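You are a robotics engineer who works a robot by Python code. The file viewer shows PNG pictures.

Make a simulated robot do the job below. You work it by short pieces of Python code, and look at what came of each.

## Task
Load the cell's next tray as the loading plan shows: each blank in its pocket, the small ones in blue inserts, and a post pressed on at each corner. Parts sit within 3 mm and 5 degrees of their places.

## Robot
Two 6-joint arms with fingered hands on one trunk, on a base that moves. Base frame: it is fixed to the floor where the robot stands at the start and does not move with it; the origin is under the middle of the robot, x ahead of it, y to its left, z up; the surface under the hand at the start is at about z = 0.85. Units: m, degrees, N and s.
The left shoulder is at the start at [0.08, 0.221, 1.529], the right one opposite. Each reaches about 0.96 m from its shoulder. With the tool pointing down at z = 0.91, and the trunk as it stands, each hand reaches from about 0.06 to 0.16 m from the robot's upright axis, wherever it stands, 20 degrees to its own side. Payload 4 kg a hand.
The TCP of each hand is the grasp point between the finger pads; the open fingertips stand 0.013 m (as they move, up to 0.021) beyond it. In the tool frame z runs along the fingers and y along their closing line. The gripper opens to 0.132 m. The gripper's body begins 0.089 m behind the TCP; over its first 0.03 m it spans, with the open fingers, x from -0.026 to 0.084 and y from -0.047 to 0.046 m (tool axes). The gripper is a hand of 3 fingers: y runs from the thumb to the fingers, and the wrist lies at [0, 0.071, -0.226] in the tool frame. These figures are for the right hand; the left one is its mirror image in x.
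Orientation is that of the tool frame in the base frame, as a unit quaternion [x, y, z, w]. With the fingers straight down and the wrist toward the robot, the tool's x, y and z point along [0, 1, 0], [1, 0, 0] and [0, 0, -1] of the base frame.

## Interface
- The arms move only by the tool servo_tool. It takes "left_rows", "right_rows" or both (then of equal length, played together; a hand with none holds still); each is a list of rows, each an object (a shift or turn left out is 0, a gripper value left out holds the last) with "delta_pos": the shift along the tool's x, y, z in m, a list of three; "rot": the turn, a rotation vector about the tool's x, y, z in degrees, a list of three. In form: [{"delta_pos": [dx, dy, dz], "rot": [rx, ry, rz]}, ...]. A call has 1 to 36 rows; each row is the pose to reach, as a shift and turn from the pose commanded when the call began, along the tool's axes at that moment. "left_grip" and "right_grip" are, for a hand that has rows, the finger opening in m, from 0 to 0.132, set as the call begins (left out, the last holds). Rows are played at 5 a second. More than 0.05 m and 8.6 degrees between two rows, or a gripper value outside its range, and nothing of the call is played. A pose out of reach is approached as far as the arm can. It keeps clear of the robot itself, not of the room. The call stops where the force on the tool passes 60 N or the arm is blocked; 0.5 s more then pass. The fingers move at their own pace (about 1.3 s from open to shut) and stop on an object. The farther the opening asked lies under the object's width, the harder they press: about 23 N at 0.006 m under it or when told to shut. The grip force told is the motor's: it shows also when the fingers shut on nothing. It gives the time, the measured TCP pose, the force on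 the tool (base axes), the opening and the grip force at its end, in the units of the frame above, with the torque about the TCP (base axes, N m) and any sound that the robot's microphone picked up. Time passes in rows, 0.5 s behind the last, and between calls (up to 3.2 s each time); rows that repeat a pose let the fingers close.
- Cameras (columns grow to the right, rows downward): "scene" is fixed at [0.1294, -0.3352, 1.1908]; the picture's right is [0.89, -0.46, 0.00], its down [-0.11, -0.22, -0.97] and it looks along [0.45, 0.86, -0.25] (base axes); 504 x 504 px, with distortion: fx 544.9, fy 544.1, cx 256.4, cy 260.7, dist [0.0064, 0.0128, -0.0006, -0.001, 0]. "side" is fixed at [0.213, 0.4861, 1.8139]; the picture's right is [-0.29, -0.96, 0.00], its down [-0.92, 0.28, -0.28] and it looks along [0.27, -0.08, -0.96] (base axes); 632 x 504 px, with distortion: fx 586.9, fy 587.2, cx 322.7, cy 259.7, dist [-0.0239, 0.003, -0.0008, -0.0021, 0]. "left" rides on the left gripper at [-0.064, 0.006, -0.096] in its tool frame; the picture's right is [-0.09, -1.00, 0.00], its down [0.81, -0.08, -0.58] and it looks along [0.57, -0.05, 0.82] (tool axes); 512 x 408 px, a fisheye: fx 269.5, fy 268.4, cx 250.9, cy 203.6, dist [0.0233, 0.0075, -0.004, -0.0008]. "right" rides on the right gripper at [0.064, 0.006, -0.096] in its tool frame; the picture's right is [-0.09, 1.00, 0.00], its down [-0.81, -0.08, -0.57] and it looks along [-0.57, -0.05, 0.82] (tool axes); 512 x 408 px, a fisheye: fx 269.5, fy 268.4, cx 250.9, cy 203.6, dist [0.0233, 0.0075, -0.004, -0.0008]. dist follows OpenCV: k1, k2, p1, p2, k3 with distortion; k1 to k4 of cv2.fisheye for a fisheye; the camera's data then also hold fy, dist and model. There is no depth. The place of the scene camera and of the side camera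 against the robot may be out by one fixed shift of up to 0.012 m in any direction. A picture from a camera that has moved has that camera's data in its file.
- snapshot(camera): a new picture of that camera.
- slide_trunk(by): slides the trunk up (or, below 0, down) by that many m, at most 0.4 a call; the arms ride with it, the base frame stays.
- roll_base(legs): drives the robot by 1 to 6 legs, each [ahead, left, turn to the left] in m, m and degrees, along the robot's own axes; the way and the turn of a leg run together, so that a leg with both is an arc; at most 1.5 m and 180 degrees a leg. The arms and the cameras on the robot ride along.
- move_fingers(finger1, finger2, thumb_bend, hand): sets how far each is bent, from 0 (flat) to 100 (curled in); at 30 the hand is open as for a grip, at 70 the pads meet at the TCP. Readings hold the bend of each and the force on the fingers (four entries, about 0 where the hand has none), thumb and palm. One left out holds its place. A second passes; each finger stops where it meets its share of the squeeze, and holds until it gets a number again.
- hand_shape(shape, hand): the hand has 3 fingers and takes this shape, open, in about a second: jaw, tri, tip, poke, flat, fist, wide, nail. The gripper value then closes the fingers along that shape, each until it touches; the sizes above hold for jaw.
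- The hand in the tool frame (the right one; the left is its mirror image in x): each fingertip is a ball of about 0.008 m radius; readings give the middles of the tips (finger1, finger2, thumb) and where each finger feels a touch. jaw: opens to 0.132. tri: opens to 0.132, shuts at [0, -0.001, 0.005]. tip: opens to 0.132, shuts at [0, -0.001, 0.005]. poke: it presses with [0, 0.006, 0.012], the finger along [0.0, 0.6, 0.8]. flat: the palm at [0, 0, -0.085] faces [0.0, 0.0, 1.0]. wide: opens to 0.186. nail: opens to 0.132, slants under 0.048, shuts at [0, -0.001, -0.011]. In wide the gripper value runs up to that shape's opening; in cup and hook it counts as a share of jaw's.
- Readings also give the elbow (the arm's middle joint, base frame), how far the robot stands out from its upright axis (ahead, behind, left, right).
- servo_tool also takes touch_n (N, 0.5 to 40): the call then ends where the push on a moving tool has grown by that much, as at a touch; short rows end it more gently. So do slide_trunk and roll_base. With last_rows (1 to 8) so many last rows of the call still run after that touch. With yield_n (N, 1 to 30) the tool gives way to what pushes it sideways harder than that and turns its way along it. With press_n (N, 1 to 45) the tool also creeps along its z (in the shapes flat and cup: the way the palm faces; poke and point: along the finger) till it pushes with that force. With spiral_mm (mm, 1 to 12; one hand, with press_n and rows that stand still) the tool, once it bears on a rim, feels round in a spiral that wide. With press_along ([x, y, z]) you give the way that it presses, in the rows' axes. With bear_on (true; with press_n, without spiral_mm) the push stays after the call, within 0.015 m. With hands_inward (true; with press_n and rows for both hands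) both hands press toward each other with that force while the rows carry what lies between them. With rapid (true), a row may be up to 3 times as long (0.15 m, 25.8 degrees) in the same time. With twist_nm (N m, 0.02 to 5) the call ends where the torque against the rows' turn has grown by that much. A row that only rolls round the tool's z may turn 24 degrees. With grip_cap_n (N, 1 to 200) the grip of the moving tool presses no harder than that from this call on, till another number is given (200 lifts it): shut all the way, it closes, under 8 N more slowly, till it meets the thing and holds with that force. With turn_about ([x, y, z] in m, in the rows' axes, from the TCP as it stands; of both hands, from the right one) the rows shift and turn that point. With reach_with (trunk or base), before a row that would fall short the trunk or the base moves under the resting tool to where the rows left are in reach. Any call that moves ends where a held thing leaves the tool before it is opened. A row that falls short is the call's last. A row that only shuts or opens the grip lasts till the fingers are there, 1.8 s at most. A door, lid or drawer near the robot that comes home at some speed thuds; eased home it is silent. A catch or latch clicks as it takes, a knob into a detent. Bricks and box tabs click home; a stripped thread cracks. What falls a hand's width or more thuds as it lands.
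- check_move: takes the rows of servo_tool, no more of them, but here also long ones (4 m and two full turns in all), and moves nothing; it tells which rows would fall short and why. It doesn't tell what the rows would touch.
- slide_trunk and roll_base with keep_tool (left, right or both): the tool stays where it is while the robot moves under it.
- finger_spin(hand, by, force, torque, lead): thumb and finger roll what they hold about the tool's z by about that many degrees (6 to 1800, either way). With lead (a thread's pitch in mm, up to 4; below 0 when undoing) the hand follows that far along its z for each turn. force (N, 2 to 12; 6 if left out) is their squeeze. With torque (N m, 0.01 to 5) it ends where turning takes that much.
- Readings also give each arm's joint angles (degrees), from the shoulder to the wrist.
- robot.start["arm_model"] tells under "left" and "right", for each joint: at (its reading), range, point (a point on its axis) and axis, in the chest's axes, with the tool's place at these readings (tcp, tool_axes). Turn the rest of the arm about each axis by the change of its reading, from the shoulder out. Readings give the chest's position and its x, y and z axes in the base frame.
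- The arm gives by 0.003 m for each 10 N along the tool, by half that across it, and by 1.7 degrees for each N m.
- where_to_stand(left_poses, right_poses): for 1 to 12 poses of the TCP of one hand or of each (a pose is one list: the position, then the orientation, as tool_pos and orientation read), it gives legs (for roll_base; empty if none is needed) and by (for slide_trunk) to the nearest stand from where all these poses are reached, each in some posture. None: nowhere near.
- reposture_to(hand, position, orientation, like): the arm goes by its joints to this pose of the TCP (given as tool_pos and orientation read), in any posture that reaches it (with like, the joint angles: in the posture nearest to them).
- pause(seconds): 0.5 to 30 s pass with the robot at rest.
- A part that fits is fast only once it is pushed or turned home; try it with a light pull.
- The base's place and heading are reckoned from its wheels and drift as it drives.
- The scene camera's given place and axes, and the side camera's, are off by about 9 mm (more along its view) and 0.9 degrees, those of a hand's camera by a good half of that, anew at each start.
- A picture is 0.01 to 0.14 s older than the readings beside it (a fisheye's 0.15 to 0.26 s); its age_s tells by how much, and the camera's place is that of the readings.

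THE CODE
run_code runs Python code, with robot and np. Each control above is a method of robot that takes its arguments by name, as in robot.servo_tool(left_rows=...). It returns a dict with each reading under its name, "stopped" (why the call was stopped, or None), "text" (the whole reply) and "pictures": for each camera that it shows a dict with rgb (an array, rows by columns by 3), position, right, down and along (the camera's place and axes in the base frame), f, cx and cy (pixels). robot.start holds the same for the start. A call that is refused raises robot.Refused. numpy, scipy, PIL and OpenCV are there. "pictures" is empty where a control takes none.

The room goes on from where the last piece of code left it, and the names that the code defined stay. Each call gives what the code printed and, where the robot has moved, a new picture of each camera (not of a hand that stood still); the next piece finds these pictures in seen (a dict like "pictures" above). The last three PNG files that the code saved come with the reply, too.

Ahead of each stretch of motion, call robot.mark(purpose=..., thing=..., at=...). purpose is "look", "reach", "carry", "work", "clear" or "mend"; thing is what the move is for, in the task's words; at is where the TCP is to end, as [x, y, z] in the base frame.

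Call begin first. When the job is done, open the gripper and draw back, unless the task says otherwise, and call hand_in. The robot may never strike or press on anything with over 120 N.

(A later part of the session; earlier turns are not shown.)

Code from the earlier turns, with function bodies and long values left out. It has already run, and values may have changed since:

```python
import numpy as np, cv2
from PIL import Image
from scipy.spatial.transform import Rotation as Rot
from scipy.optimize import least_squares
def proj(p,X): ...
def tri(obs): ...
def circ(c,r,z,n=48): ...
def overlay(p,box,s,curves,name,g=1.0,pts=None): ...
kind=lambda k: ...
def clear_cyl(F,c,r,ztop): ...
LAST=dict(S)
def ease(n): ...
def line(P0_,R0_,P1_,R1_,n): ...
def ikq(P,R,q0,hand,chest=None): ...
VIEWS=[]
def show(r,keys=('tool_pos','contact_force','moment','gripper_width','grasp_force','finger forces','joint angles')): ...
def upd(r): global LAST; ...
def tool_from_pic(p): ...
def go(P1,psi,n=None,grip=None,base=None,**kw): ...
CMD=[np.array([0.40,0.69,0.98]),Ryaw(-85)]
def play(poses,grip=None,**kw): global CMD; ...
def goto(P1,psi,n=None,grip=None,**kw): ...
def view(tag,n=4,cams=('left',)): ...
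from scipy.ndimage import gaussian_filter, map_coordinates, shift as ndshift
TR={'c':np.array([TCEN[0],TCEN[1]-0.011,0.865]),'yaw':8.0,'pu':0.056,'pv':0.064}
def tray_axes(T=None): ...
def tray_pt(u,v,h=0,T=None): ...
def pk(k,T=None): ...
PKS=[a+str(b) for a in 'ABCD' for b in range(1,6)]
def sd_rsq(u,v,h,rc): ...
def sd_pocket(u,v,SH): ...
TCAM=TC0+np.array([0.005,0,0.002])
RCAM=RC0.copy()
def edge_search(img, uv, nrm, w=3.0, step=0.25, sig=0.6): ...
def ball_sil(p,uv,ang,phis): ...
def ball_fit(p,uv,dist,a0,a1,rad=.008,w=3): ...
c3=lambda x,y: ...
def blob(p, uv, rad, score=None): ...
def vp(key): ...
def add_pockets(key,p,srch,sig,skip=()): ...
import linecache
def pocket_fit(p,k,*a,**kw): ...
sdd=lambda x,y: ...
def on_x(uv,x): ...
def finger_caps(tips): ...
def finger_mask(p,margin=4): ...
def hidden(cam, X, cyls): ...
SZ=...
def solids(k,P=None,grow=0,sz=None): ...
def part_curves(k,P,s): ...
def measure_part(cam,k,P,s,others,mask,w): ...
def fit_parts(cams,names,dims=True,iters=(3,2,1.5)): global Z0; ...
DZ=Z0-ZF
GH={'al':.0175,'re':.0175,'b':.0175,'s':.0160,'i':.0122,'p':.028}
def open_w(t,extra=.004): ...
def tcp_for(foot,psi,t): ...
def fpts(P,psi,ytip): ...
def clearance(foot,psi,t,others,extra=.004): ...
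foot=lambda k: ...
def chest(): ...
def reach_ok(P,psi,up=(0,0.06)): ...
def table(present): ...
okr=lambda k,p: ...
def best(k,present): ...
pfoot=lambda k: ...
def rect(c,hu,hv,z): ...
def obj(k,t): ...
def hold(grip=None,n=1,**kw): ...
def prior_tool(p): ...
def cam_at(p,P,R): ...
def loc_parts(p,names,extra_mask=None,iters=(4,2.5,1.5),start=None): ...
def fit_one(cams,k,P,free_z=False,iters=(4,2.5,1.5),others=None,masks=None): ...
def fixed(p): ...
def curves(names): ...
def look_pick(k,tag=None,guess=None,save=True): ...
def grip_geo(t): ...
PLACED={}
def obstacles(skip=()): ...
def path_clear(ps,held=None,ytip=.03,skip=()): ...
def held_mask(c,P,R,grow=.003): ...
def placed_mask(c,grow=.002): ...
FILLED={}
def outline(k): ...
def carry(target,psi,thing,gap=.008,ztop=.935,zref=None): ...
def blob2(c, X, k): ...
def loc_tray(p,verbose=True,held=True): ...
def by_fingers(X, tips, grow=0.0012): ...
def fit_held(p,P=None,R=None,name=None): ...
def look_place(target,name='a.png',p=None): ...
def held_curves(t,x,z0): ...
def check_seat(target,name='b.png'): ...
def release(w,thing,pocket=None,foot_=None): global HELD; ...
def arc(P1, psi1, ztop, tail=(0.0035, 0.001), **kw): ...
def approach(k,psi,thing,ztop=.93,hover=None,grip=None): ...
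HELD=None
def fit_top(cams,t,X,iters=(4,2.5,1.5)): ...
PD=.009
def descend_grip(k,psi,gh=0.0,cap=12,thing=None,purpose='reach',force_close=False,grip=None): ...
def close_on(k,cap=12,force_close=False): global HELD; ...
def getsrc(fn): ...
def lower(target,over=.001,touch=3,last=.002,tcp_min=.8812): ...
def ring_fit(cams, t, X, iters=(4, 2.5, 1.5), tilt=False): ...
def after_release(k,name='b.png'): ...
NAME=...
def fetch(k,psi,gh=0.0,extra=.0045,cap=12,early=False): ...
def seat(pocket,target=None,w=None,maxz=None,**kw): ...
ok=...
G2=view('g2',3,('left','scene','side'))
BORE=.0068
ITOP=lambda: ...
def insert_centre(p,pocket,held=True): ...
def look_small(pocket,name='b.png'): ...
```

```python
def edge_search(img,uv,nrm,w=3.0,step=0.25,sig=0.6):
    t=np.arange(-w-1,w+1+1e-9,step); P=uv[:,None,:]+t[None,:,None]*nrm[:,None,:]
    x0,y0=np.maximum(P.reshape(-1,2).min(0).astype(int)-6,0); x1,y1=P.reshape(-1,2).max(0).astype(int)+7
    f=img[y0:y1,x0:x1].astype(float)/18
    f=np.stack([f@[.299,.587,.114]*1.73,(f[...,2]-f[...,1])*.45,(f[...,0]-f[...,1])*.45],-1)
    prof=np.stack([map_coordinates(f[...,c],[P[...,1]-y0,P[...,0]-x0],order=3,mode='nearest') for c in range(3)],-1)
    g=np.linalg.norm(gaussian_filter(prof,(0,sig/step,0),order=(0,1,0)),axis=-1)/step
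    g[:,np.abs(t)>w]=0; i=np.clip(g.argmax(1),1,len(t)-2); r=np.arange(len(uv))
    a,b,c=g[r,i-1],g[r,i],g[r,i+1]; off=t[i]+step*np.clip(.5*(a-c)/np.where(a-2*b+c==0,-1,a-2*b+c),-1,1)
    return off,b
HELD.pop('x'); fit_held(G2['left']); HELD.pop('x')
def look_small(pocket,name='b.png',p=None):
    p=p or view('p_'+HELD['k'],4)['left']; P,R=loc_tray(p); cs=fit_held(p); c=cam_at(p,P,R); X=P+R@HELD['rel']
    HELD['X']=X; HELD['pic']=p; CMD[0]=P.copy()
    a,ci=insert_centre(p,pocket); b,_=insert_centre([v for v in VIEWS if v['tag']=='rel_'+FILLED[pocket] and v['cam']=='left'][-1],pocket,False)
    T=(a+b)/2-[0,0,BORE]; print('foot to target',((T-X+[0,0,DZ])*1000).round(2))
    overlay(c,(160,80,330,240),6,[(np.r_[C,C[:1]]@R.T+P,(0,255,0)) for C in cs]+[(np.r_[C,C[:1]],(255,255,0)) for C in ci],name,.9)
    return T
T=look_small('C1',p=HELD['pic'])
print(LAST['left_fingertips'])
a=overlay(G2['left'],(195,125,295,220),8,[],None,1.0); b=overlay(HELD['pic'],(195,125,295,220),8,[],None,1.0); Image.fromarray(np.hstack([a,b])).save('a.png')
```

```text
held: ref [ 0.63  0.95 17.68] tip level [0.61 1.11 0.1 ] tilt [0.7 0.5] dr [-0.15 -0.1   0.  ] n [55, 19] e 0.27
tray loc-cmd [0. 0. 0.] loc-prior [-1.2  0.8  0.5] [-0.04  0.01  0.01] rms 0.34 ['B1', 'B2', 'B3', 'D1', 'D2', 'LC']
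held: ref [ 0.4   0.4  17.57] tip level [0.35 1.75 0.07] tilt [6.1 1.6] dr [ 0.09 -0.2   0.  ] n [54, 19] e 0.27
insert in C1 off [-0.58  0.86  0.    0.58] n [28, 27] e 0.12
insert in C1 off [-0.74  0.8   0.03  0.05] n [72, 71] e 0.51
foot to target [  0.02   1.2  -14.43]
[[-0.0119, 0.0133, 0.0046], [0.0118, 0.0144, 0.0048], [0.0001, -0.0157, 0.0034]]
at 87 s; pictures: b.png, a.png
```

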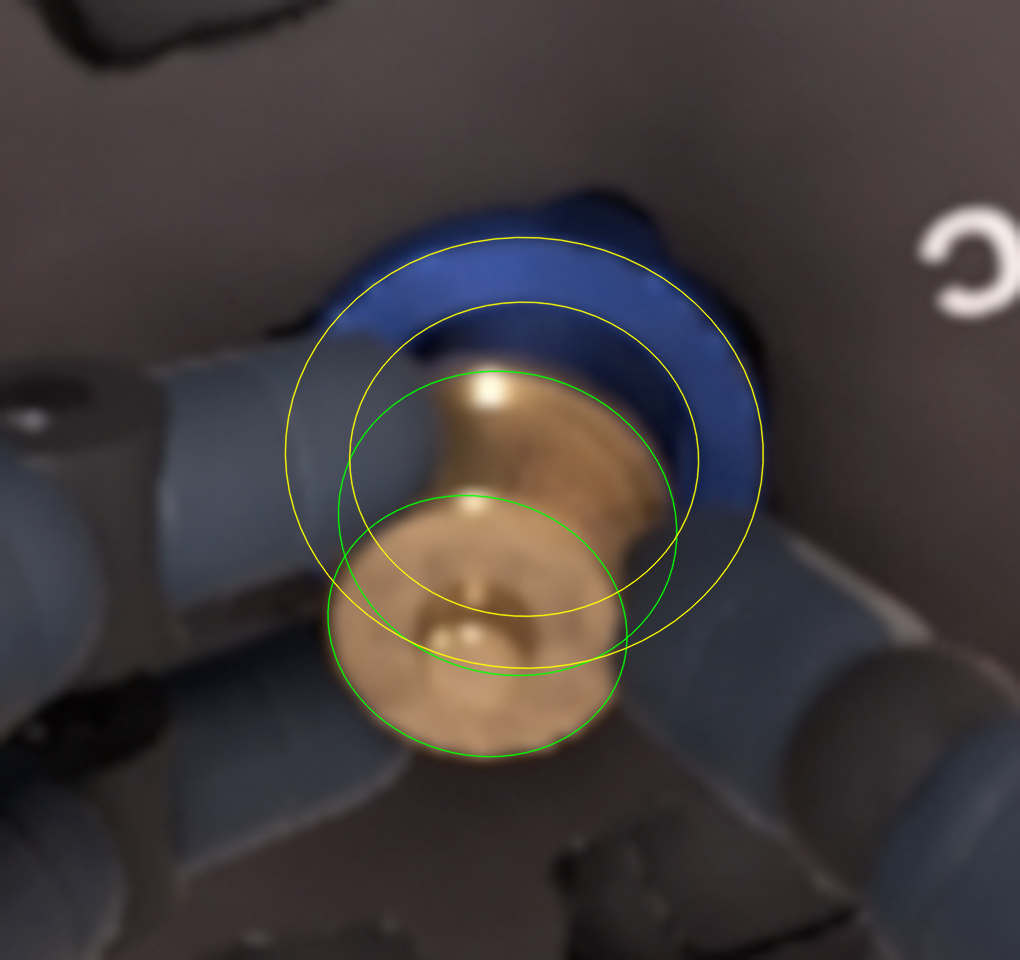

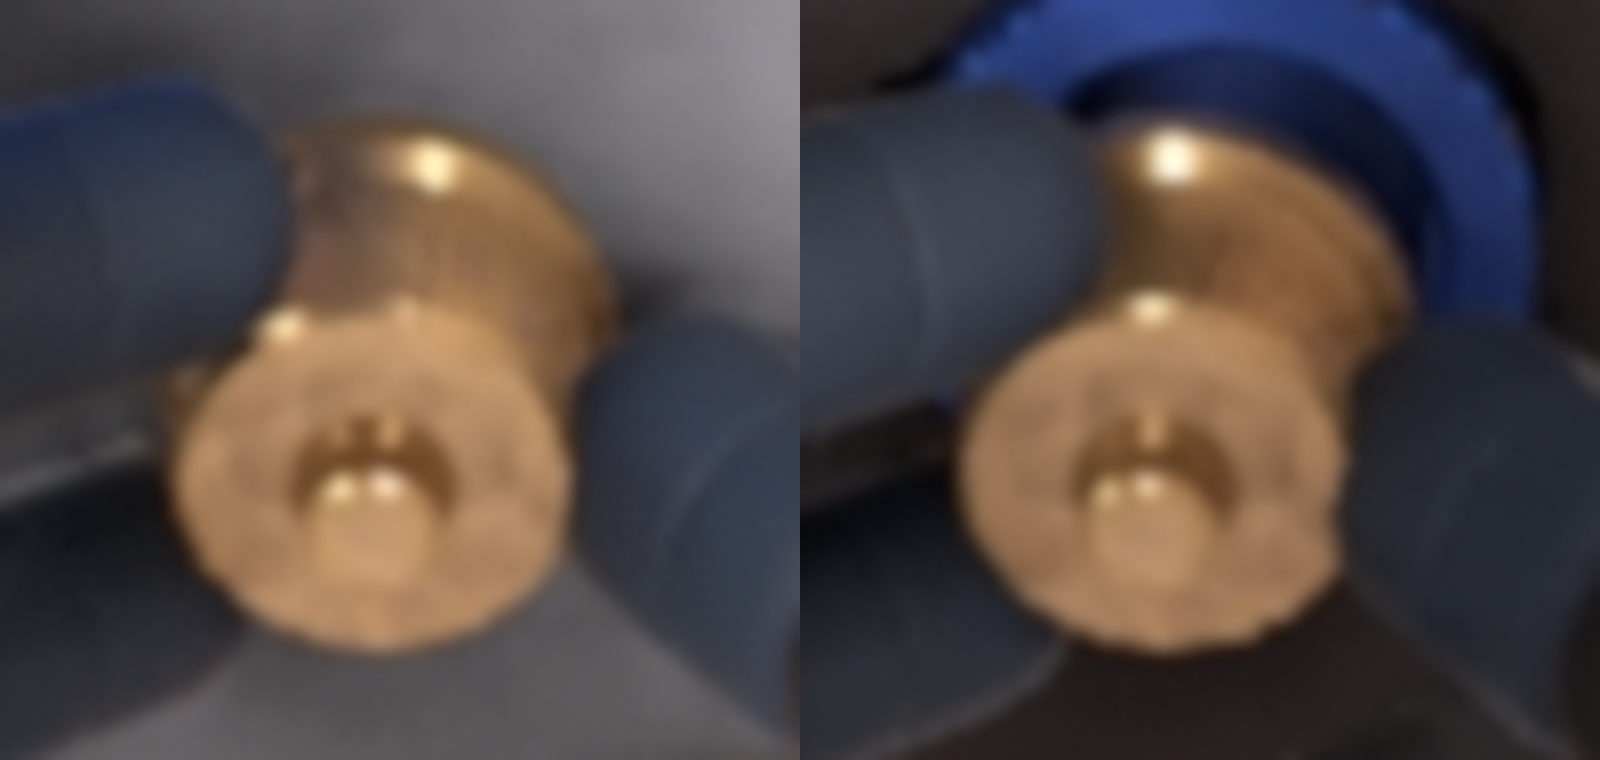

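```python
exec(getsrc(fit_held).replace("x[3]/.04,","(x[3]-.04)/.012,") if False else "")
src=[l for n in linecache.cache if n.startswith('code') for l in [''.join(linecache.getlines(n))] if 'def fit_held(p,P=None' in l][0]
src=src[src.index('def fit_held(p,P=None'):src.index('def look_place(target,name=\'a.png\',p=None)')]
SRC_FH=src.replace("(x[0]-.0002)/.0005","(x[0]-.0002)/.0015").replace("x[2]/.0007","x[2]/.0005").replace("x[3]/.04,","(x[3]-.04)/.012,")
exec(SRC_FH); HELD.pop('x')
T=look_small('C1',p=HELD['pic'],name=None)
def seat_small(pocket,T):
    k=HELD['k']; r=lower(T,tcp_min=ITOP()+.013,over=.0007); d=check_seat(T,name='c.png')
    if d[2]>.0035 or np.hypot(*d[:2])>.002: print('NOT SEATED'); return False
    release(.024,'small brass blank in '+pocket,None,T); d=after_release(k,'c.png'); return True
ok=seat_small('C1',T)
```

```text
tray loc-cmd [0. 0. 0.] loc-prior [-1.2  0.8  0.5] [-0.04  0.01  0.01] rms 0.34 ['B1', 'B2', 'B3', 'D1', 'D2', 'LC']
held: ref [ 0.47  1.02 17.59] tip level [0.43 1.74 0.03] tilt [3.3 1.4] dr [ 0.02 -0.01  0.  ] n [57, 19] e 0.31
insert in C1 off [-0.55  0.86  0.02  0.61] n [28, 28] e 0.13
insert in C1 off [-0.74  0.8   0.03  0.05] n [72, 71] e 0.51
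foot to target [  0.2    1.8  -14.41]
t 89.4 stopped: None | psi -112.01 tilt [-0.07  0.25] {'tool_pos': [0.4952, 0.74, 0.8899], 'contact_force': [1.5, 0.5, 1.3], 'moment': [0.02, 0.0, -0.01], 'gripper_width': 0.0139, 'grasp_force': 11.6, 'finger forces': [5.4, 6.7, 0.0, 0.0, 10.6, 0.0], 'joint angles': [33.5, 13.4, 0.0, 73.6, -26.3, -54.9, -136.6]}
   >> left joints allow a turn about the tool's z of: [20.0, -120.0]
tray loc-cmd [-0.6 -0.7  1.6] loc-prior [-1.3  0.4  0.6] [-0.04 -0.    0.  ] rms 0.35 ['B1', 'B2', 'B3', 'D1', 'D2', 'LC']
held: ref [ 0.75  1.02 17.6 ] tip level [0.74 1.57 0.04] tilt [2.5 0.5] dr [-0.25  0.03  0.  ] n [53, 19] e 0.14
foot - target [-0.33 -0.82  0.91] tcp z 0.8909
t 90.6 stopped: None | psi -112.01 tilt [-0.09  0.13] {'tool_pos': [0.4949, 0.7403, 0.8895], 'contact_force': [0.4, 0.4, 0.9], 'moment': [-0.03, 0.01, 0.02], 'gripper_width': 0.0236, 'grasp_force': 0.0, 'finger forces': [0.1, 1.3, 0.1, 0.0, 0.0, 0.0], 'joint angles': [33.5, 13.5, 0.0, 73.4, -26.3, -54.9, -136.6]}
   >> left joints allow a turn about the tool's z of: [20.0, -120.0]
tray loc-cmd [-0.3  0.3 -0.4] loc-prior [-1.4  0.3  0.6] [-0.04 -0.02 -0.01] rms 0.34 ['B1', 'B2', 'B3', 'D1', 'D2', 'D3', 'LC']
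SEAT s3 top - expected [ 0.4 -1.4 -3.7] e 0.14
at 91 s; pictures: scene, left, side, c.png
```

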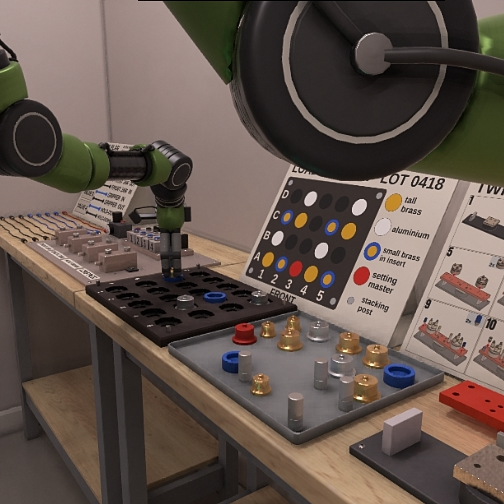

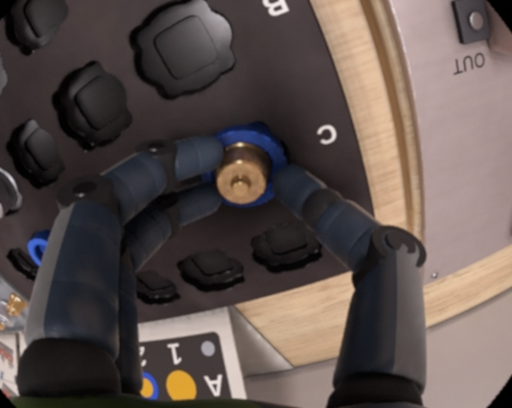

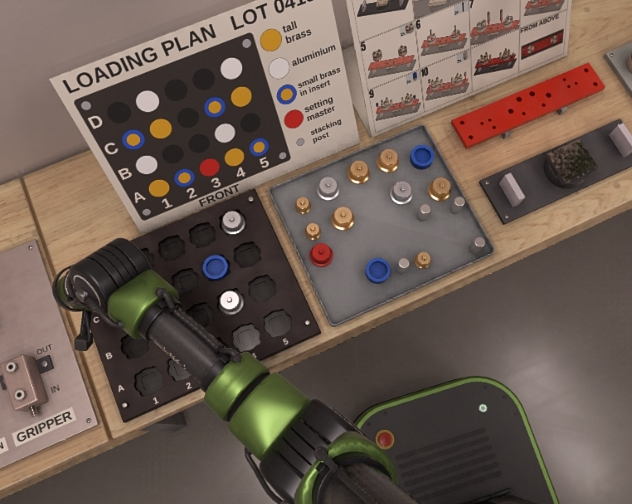

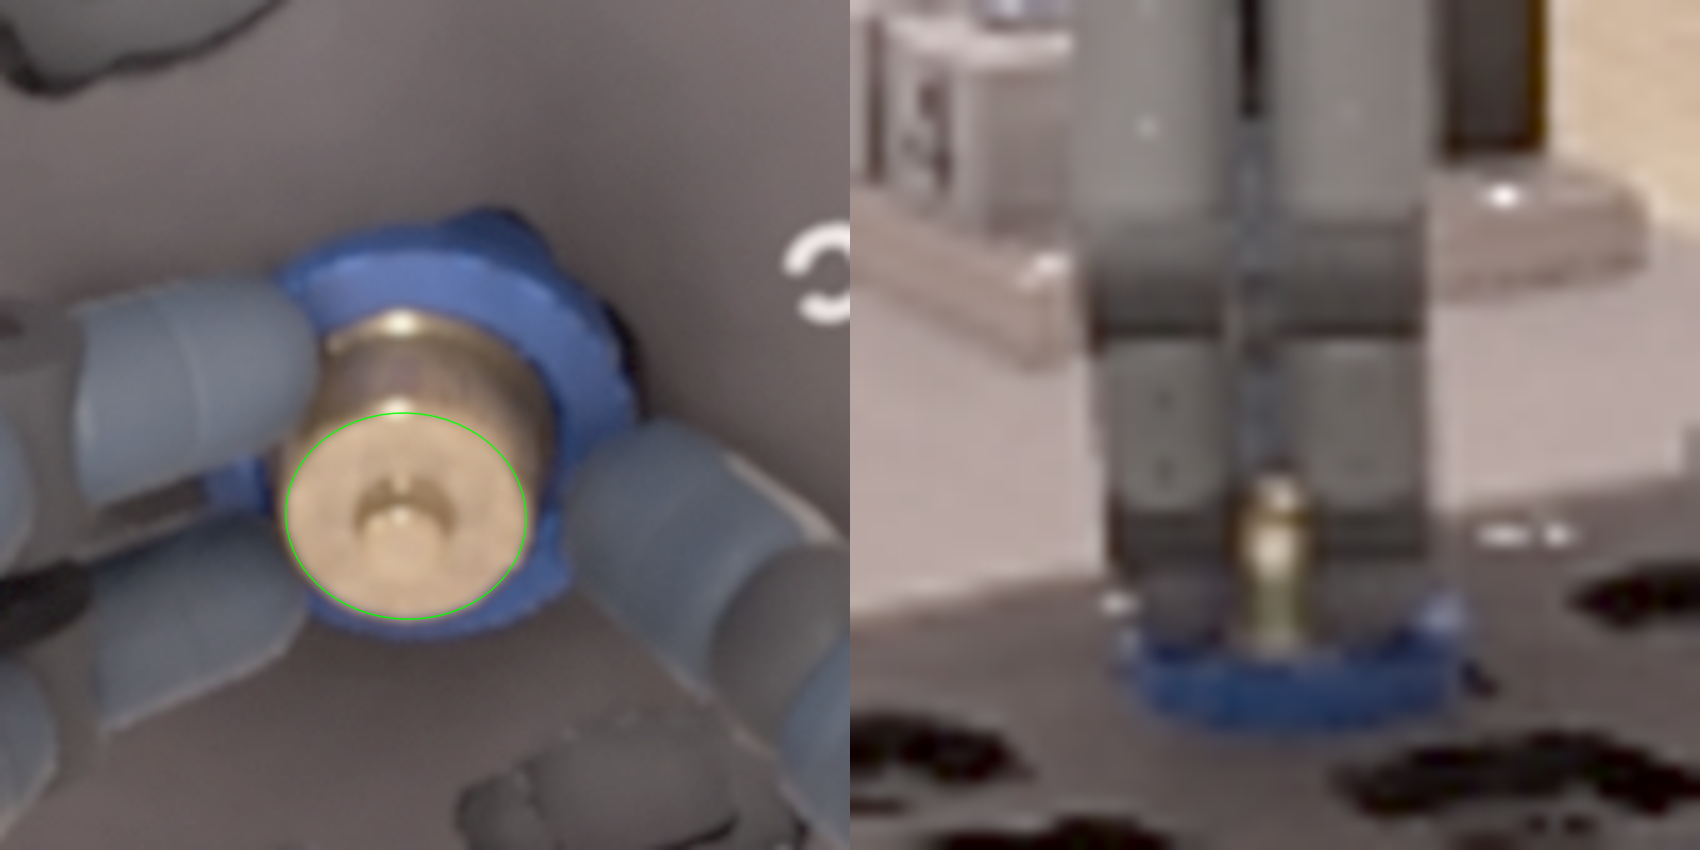

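```python
def early_ok(w):
    P,R=CMD; psi=np.degrees(np.arctan2(R[1,1],R[0,1]))
    if w<LAST['left_gripper_width']: return False
    last=list(PLACED)[-1]; F=fpts(P,psi,w/2+.008)
    O=[(c,r,zt) for c,r,zt in obstacles() if np.linalg.norm((c-PLACED[last])[:2])>.005]
    return min(clear_cyl(F,c,r,zt) for c,r,zt in O)>.004
def montage(names,out='m.png',h=520):
    ims=[Image.open(n).convert('RGB') for n in names]; ims=[i.resize((int(i.width*h/i.height),h),Image.LANCZOS) for i in ims]
    Image.fromarray(np.hstack([np.array(i) for i in ims])).save(out)
import os
_ov=overlay; SHOTS={}
def overlay(p,box,s,curves,name,g=1.0,pts=None):
    im=_ov(p,box,s,curves,None,g,pts)
    if name and QUIET: SHOTS[name]=im
    elif name: Image.fromarray(im).save(name)
    return im
QUIET=False
def after_release(k,name='b.png'):
    G=view('rel_'+k,3,('left',)); p=G['left']; P,R=loc_tray(p,held=False); c=cam_at(p,P,R); t=kind(k); top=PLACED[k]+[0,0,SZ[t][1]+DZ]
    X,tl,e,cs=ring_fit([c],t,top,iters=(5,3,1.5)); CMD[0]=P.copy()
    d=X-c['position']; Xz=c['position']+d*(top[2]-c['position'][2])/d[2]
    print('SEAT',k,'top - expected',((X-top)*1000).round(1),'if seated',((Xz-top)*1000).round(1),'e %.2f'%e)
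    overlay(c,(160,80,330,250),5,[(np.r_[C,C[:1]],(0,255,0)) for C in cs],name,.55); return Xz-top
def flush(h=520):
    ims=[Image.fromarray(SHOTS[n]) for n in sorted(SHOTS)]; SHOTS.clear()
    if ims: Image.fromarray(np.hstack([np.array(i.resize((int(i.width*h/i.height),h),Image.LANCZOS)) for i in ims])).save('m.png')
def cycle(k,psi,pocket,psi2,gh=0.0,extra=.0045,fetched=False):
    global QUIET
    QUIET=True; t=kind(k)
    try:
        if not fetched and not fetch(k,psi,gh,extra,early=early_ok(open_w(t,extra))): return False
        if t=='s':
            r=carry(pk(pocket),psi2,'small brass blank to the insert in '+pocket,gap=.008,zref=ITOP(),ztop=.936)
            if r['stopped'] or r['left_grasp_force']<4: return False
            T=look_small(pocket)
            if np.hypot(*(T-HELD['X'])[:2])>.004: return False
            return seat_small(pocket,T)
        r=carry(pfoot(pocket),psi2,NAME[t]+' to pocket '+pocket,gap=.006)
        if r['stopped'] or r['left_grasp_force']<4: return False
        X=look_place(pfoot(pocket),name='b.png')
        if np.hypot(*(pk(pocket)-X)[:2])>.004 or len(HELD['pic']['ob'])<2: return False
        return seat(pocket,w=.044 if t=='i' else .034,tcp_min=.8818)
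    finally:
        QUIET=False; flush()
_show=show
def show(r,keys=('tool_pos','contact_force','gripper_width','grasp_force')):
    R=Rot.from_quat(r['left_orientation']).as_matrix(); psi=np.degrees(np.arctan2(R[1,1],R[0,1]))
    extra=[l for l in r['text'].split('\n') if not (l.startswith(('left_','right_','time','trunk','robot x','stands','chest','left joints','stopped')))]
    print('t',r.get('time'),'STOP '+r['stopped'][:70] if r['stopped'] else '','psi %.1f'%psi,*[r['left_'+k] for k in keys],*extra)
print(cycle('red',-140,'A3',-133))
```

```text
rows 18 clear [ 6.  9. 14. 18. 27. 45. 41. 32. 31. 40. 47. 45. 35. 31. 25. 18. 16. 15.]
t 95.2  psi -139.8 [0.4948, 0.3989, 0.9009] [-0.3, -0.7, -0.5] 0.0366 0.1
loc-cmd [ 1.1  0.1 -1.8] loc-prior [-0.1  0.1 -0.9] n 259 e 0.37 | red shift [-0.1  0.   0. ] n 81 e 0.26
t 96.7  psi -139.8 [0.4946, 0.3983, 0.8763] [0.7, 0.1, 0.1] 0.0366 0.1
at grip: loc-cmd [0.5 0.2 1.1] part in tool [-0.1  1.7 21.2] n 79 e 0.20
t 97.9  psi -139.8 [0.4944, 0.3984, 0.8761] [-0.3, -0.6, 0.3] 0.0241 9.3
tips [[-0.0123, 0.0206, 0.0048], [0.0117, 0.0202, 0.006], [0.0001, -0.0206, 0.0028]]
rows 16 clear [10. 10. 13. 15. 27. 38. 46. 28. 23. 23. 25. 35. 41. 44. 45. 45.]
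t 101.5  psi -133.2 [0.3856, 0.6116, 0.8969] [0.5, 0.3, -1.3] 0.0227 12.2
tray loc-cmd [ 0.3 -0.5  0.3] loc-prior [-0.8 -0.9  1. ] [-0.01 -0.02  0.01] rms 0.24 ['A1', 'A2', 'B1', 'B2', 'B5', 'C2', 'L2', 'L3']
held: ref [ 1.08  1.42 21.2 ] tip level [ 1.01  2.13 -0.  ] tilt [2.5 1.7] dr [ 0.09 -0.07  0.  ] n [60, 23] e 0.29
foot to target [ -0.78   1.27 -15.36]
t 103.7  psi -133.2 [0.3846, 0.6127, 0.8827] [-0.4, 1.2, 1.0] 0.0228 12.2
tray loc-cmd [0.4 0.1 0.4] loc-prior [-0.2 -0.6  0.4] [-0.01 -0.    0.01] rms 0.27 ['A1', 'A2', 'B1', 'B2', 'B5', 'C2', 'L2']
held: ref [ 1.19  1.43 21.29] tip level [1.03 2.07 0.08] tilt [2.2 3.6] dr [ 0.13 -0.44  0.  ] n [58, 23] e 0.30
foot - target [ 0.43  0.04 -0.73] tcp z 0.8829
t 104.9  psi -133.2 [0.3845, 0.6124, 0.8823] [-0.7, 0.1, 2.7] 0.0354 0.0
tray loc-cmd [-0.2 -0.7 -0.5] loc-prior [-0.4 -1.   0.3] [0.   0.   0.02] rms 0.19 ['A1', 'A2', 'B1', 'B2', 'B5', 'L2']
SEAT red top - expected [-1.6 -0.   0.9] if seated [-1.2 -0.4  0. ] e 0.32
True
at 105 s; pictures: scene, left, side, m.png
```

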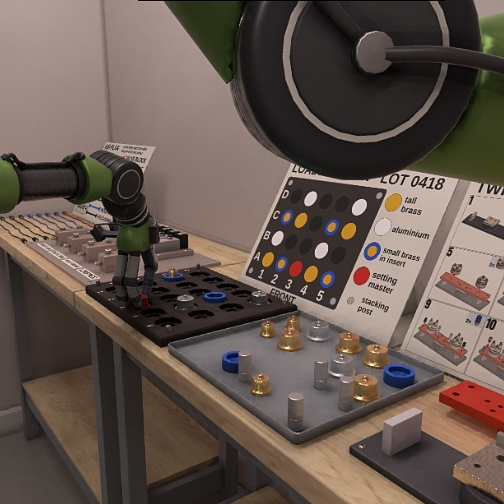

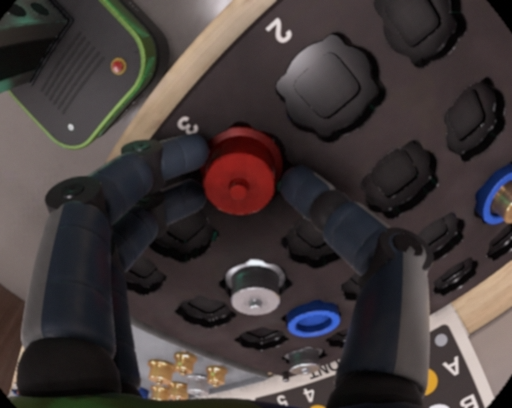

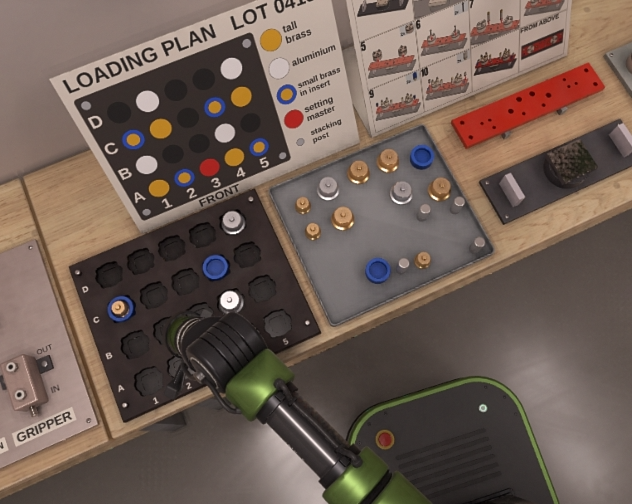

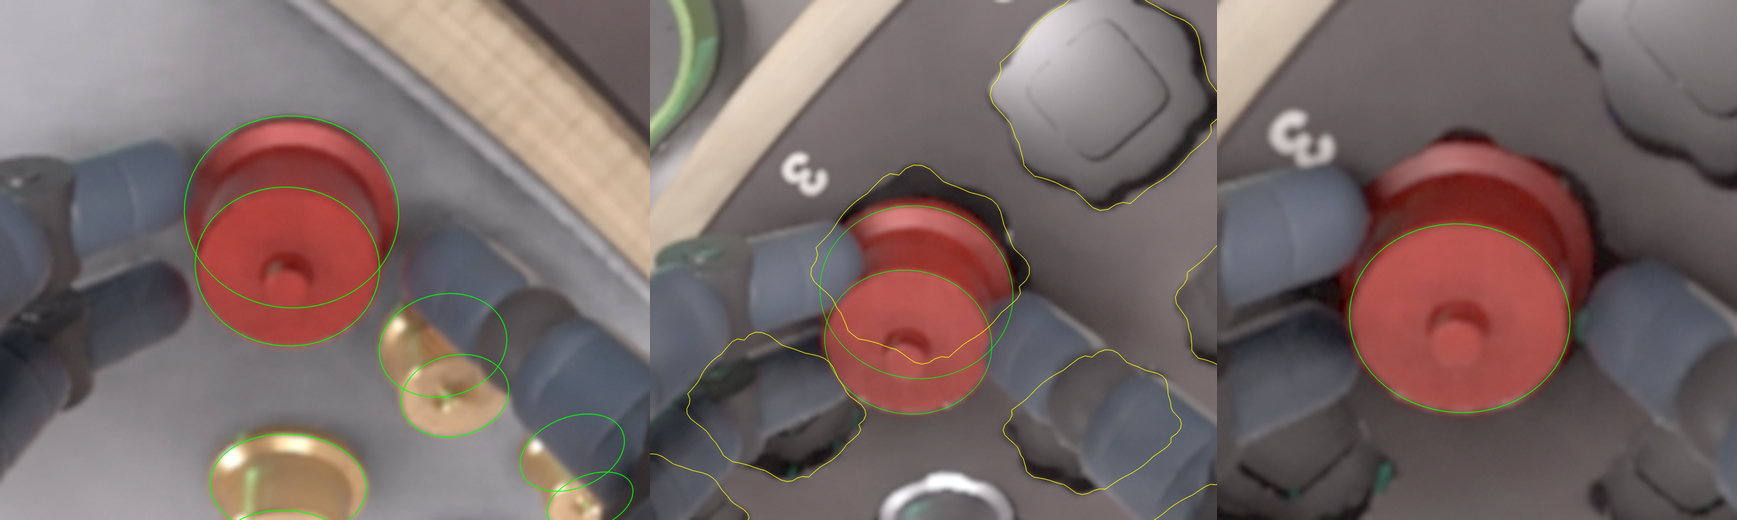

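```python
print(cycle('al3',-112,'B1',-112))
```

```text
rows 21 clear [ 3.  6. 13. 22. 32. 35. 34. 39. 50. 61. 53. 44. 42. 36. 38. 34. 24. 18. 15. 14. 13.]
t 109.5  psi -112.0 [0.5618, 0.2321, 0.8996] [-0.3, -0.8, 0.2] 0.0358 0.2
loc-cmd [-0.7  2.2 -1.7] loc-prior [-0.2  3.1 -0.2] n 577 e 0.42 | al3 shift [-0.3 -0.1  0. ] n 85 e 0.33
t 111.1  psi -112.0 [0.5612, 0.2301, 0.8782] [0.3, 0.8, -0.3] 0.0358 0.1
at grip: loc-cmd [-0.1  0.9  0.3] part in tool [ 0.3  2.1 20.5] n 74 e 0.38
t 112.3  psi -112.0 [0.5612, 0.23, 0.8779] [0.4, 0.4, 0.4] 0.0253 8.1
tips [[-0.0122, 0.0186, 0.0049], [0.0121, 0.0199, 0.0054], [0.0001, -0.0218, 0.0029]]
rows 24 clear [ 8. 10. 14. 20. 29. 34. 30. 30. 30. 33. 33. 45. 25. 24. 24. 24. 36. 35. 30. 23. 23. 23. 23. 23.]
t 117.6  psi -112.0 [0.4322, 0.7288, 0.8981] [0.4, 0.6, -1.5] 0.0247 7.9
tray loc-cmd [-0.1 -2.7  0.4] loc-prior [-1.2 -0.7  0.1] [-0.02 -0.03 -0.  ] rms 0.40 ['A1', 'A2', 'C2', 'C3', 'D1', 'L2', 'LB[-0.9  0. ]']
held: ref [ 1.49  0.4  20.17] tip level [ 1.45  0.74 -0.31] tilt [1.3 0.9] dr [0.03 0.54 0.  ] n [62, 24] e 0.29
foot to target [ -1.48   2.33 -15.73]
t 119.7  psi -112.0 [0.4316, 0.7313, 0.8821] [-0.9, 0.7, 0.7] 0.0247 8.2
tray loc-cmd [0.6 0.9 1.9] loc-prior [-0.9 -0.4  1.1] [-0.01 -0.06 -0.03] rms 0.44 ['A1', 'A2', 'C2', 'C3', 'D1', 'L2', 'LB']
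held: ref [ 1.5   0.59 20.18] tip level [ 1.47  0.69 -0.3 ] tilt [0.4 0.7] dr [0.07 0.38 0.  ] n [61, 23] e 0.31
foot - target [0.54 0.75 1.14] tcp z 0.8837
t 120.8  psi -112.0 [0.4317, 0.7313, 0.8822] [0.3, 0.0, 0.4] 0.0318 0.0
tray loc-cmd [ 0.   0.2 -0.8] loc-prior [-0.9 -0.2  0.2] [-0.01 -0.06 -0.02] rms 0.46 ['A1', 'A2', 'C2', 'C3', 'D1', 'L2', 'LB[-1.2  0.1]']
SEAT al3 top - expected [-0.9  2.3  1.8] if seated [0.2 2.  0. ] e 0.19
True
at 121 s; pictures: scene, left, side, m.png
```

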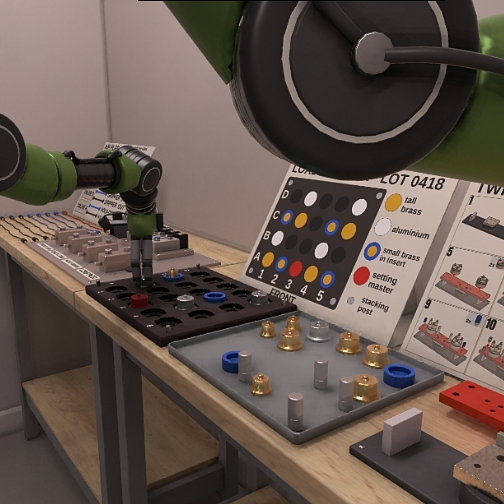

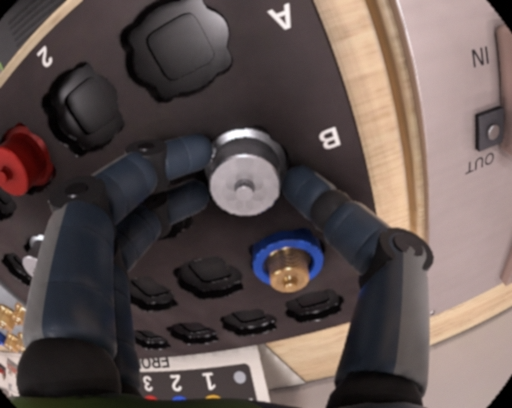

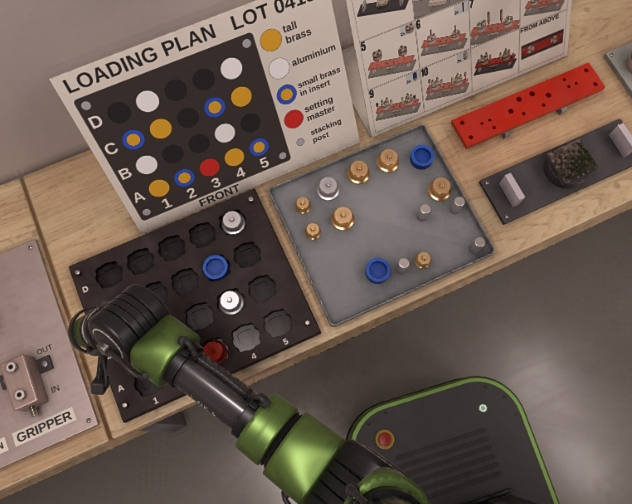

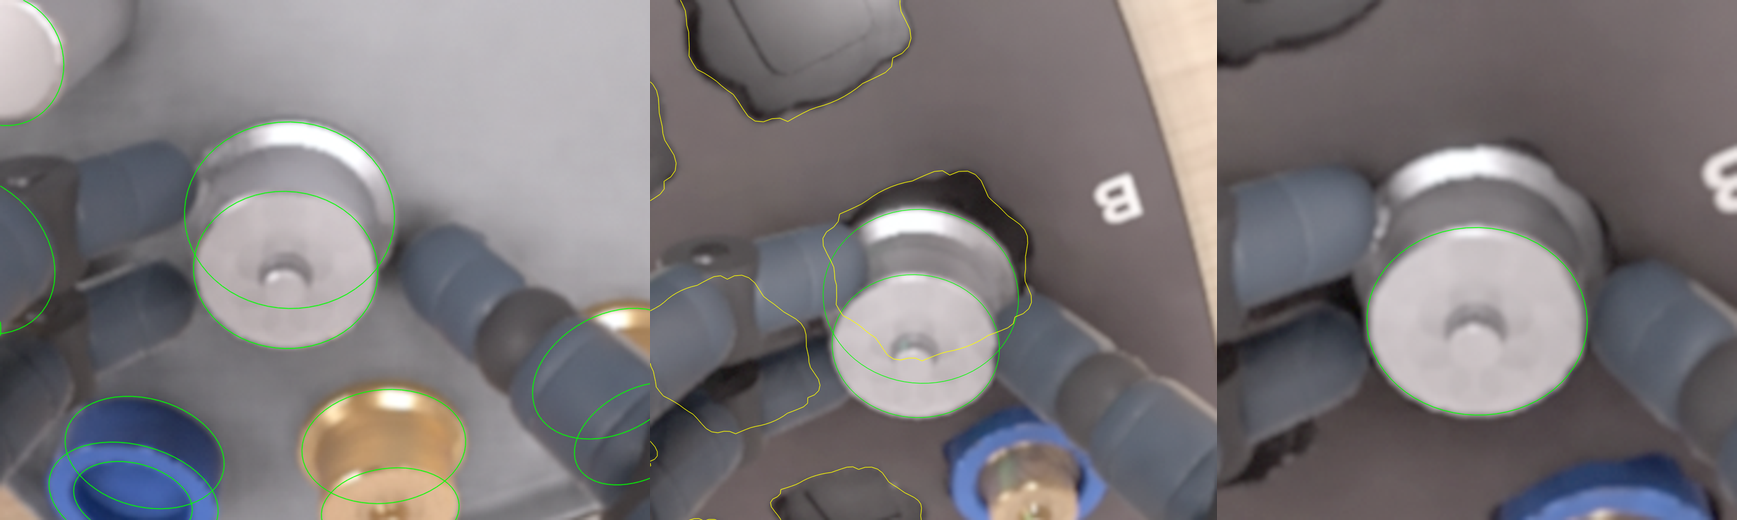

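```python
def audit(name=None,n=4):
    G=view('audit',n,('scene','side')); a,b=fixed(G['scene']),fixed(G['side']); out=[]; cur=[]
    for k in PLACED:
        t=kind(k); top=PLACED[k]+[0,0,SZ[t][1]+DZ]; pkt=min(PKS,key=lambda j:np.linalg.norm((pk(j)-top)[:2])) if t!='p' else k
        if t!='p': top[:2]=pk(pkt)[:2]
        X,tl,e,cs=ring_fit([a,b],t,top); out.append(f"{k}@{pkt} {((X-top)*1000).round(1).tolist()}"); cur+=[(np.r_[C,C[:1]],(0,255,0)) for C in cs]
    print('AUDIT',' | '.join(out))
    if name:
        _ov(a,(85,252,305,347),7,[],name,.6)
    return a,b
ok=fetch('b1',-125,early=True)
a,b=audit('b.png'); _ov(b,(60,185,330,430),5,[],'c.png',.6); print(ok)
```

```text
rows 20 clear [ 4.  6. 14. 22. 29. 40. 39. 31. 30. 38. 44. 54. 42. 41. 36. 31. 25. 18. 16. 15.]
t 125.1  psi -124.9 [0.546, 0.3431, 0.9006] [0.6, 0.2, -0.6] 0.0362 0.0
loc-cmd [-0.8  0.4 -1. ] loc-prior [-0.7  1.6 -0.5] n 575 e 0.42 | b1 shift [-0.3  0.3  0. ] n 82 e 0.30
t 126.6  psi -124.9 [0.5466, 0.3446, 0.878] [-0.4, -0.2, 0.4] 0.0362 0.0
at grip: loc-cmd [0.3 0.2 1.7] part in tool [-0.2  1.7 21.8] n 75 e 0.33
t 127.8  psi -124.9 [0.5468, 0.3442, 0.8776] [-0.9, 0.1, 0.3] 0.0253 8.8
tips [[-0.0128, 0.0198, 0.0047], [0.0118, 0.0199, 0.0051], [-0.0004, -0.0195, 0.0029]]
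AUDIT al1@B4 [0.3, -0.2, -0.4] | i4@C1 [-1.0, -0.5, 0.8] | al4@D5 [-0.7, -0.3, -0.0] | i2@C4 [-0.1, 0.8, 0.2] | s3@C1 [-1.5, -0.6, -1.7] | red@A3 [-0.8, -0.6, -0.8] | al3@B1 [0.4, 1.8, -0.7]
True
at 128 s; pictures: scene, left, side, a.png, b.png, c.png
```

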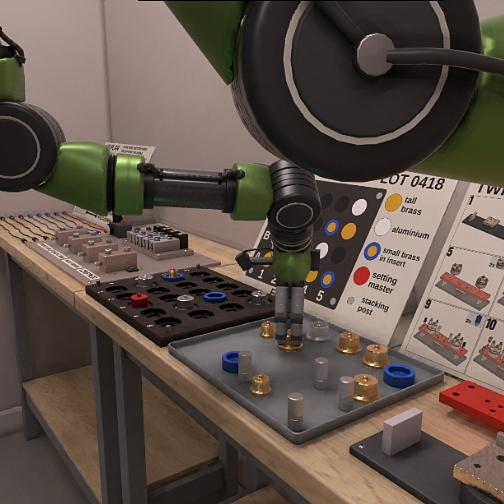

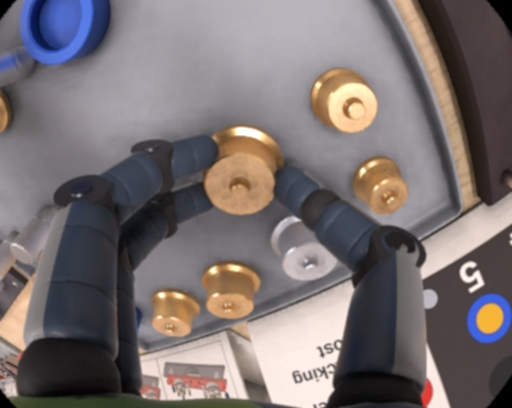

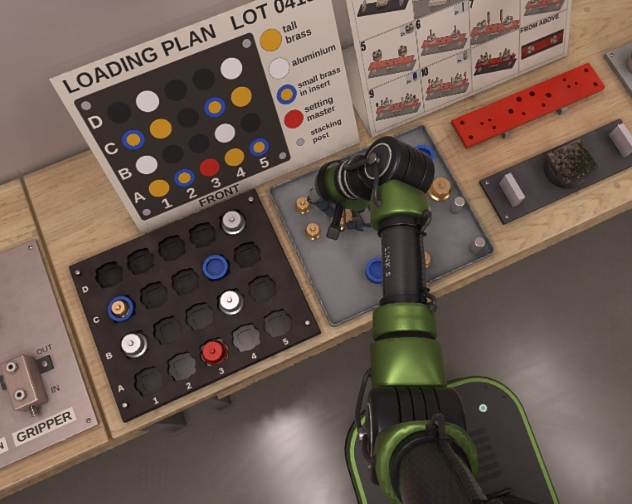

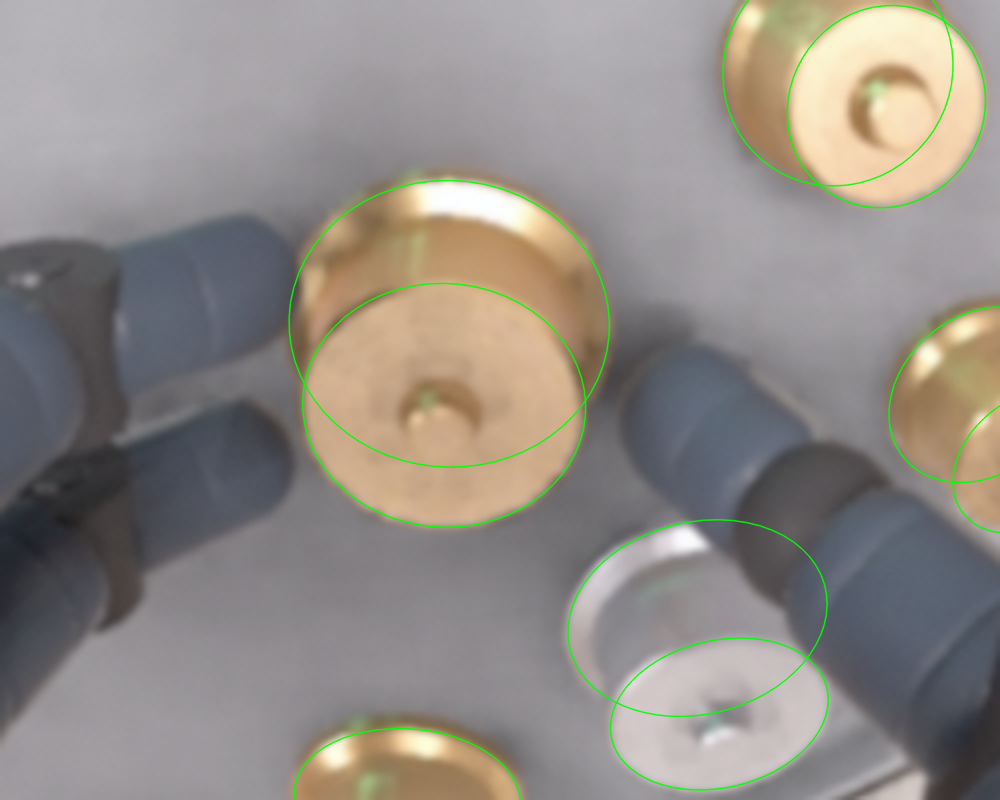

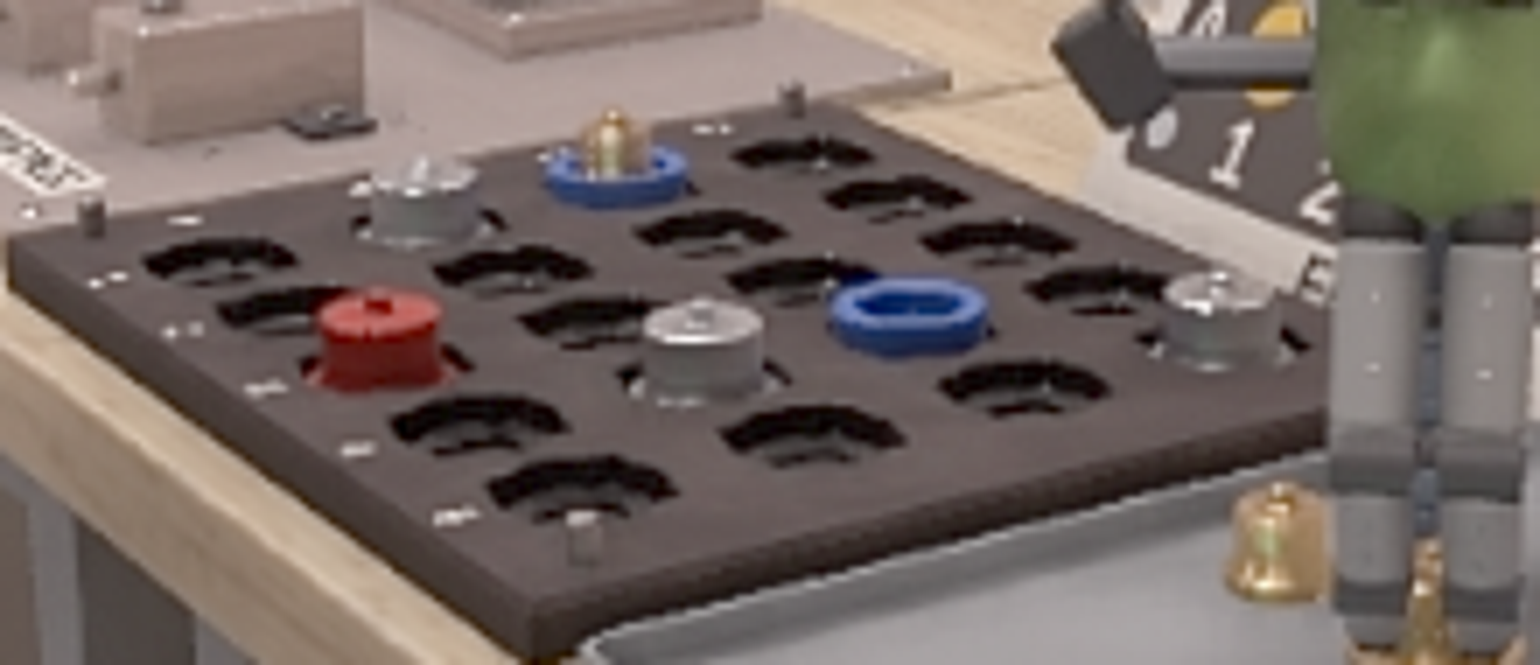

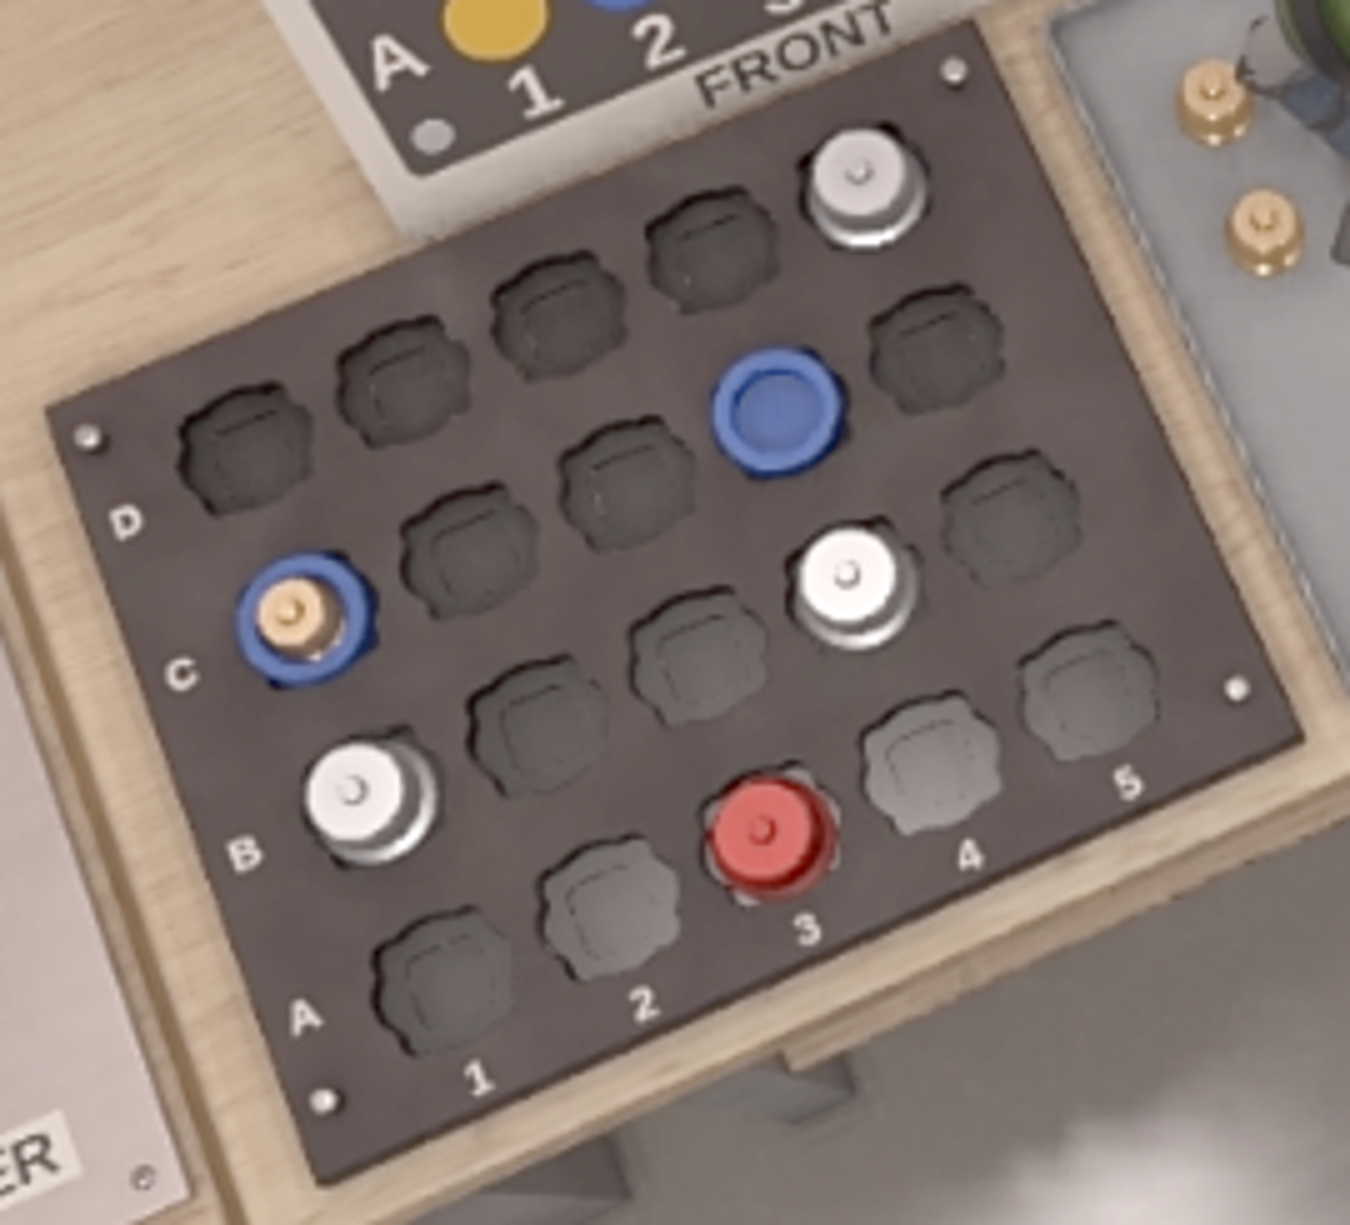

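```python
for t in ('al','b','re'): GH[t]=.0176
print(cycle('b1',-125,'A1',-117,fetched=True))
```

```text
rows 21 clear [20. 20. 20. 21. 22. 29. 31. 31. 40. 23. 23. 23. 23. 23. 24. 26. 26. 24. 24. 24. 24.]
t 132.4  psi -117.1 [0.3684, 0.7206, 0.8981] [0.1, 0.7, -1.1] 0.0254 12.2
tray loc-cmd [ 0.4 -1.4 -0.3] loc-prior [ 0.8 -0.7  0.4] [-0.03 -0.03  0.06] rms 0.23 ['B2', 'B3', 'L1', 'LA', 'pinA1']
held: ref [ 1.07  1.04 21.47] tip level [ 1.01  1.74 -0.33] tilt [2.4 1.5] dr [0.3  0.45 0.  ] n [54, 24] e 0.28
foot to target [ -1.32   1.56 -15.04]
t 134.7  psi -117.1 [0.3673, 0.7218, 0.8826] [-0.2, 0.3, -0.2] 0.0254 11.7
tray loc-cmd [-0.1  0.  -0.1] loc-prior [ 0.3 -0.7 -0.1] [-0.02 -0.02  0.12] rms 0.25 ['B2', 'B3', 'LA', 'pinA1']
held: ref [ 1.28  0.81 21.63] tip level [ 1.22  1.57 -0.17] tilt [2.6 1.5] dr [0.38 0.06 0.  ] n [51, 24] e 0.31
foot - target [ 0.15  0.17 -1.28] tcp z 0.8827
t 135.7  psi -117.1 [0.3671, 0.7219, 0.8823] [-0.8, -0.1, 0.0] 0.0324 0.1
tray loc-cmd [-0.3 -0.1 -0.4] loc-prior [ 0.1 -0.9 -0.1] [-0.02 -0.02  0.12] rms 0.22 ['B2', 'B3', 'LA', 'pinA1']
SEAT b1 top - expected [-1.4  0.1  0.6] if seated [-1.1 -0.1  0. ] e 0.28
True
at 136 s; pictures: scene, left, side, m.png
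```

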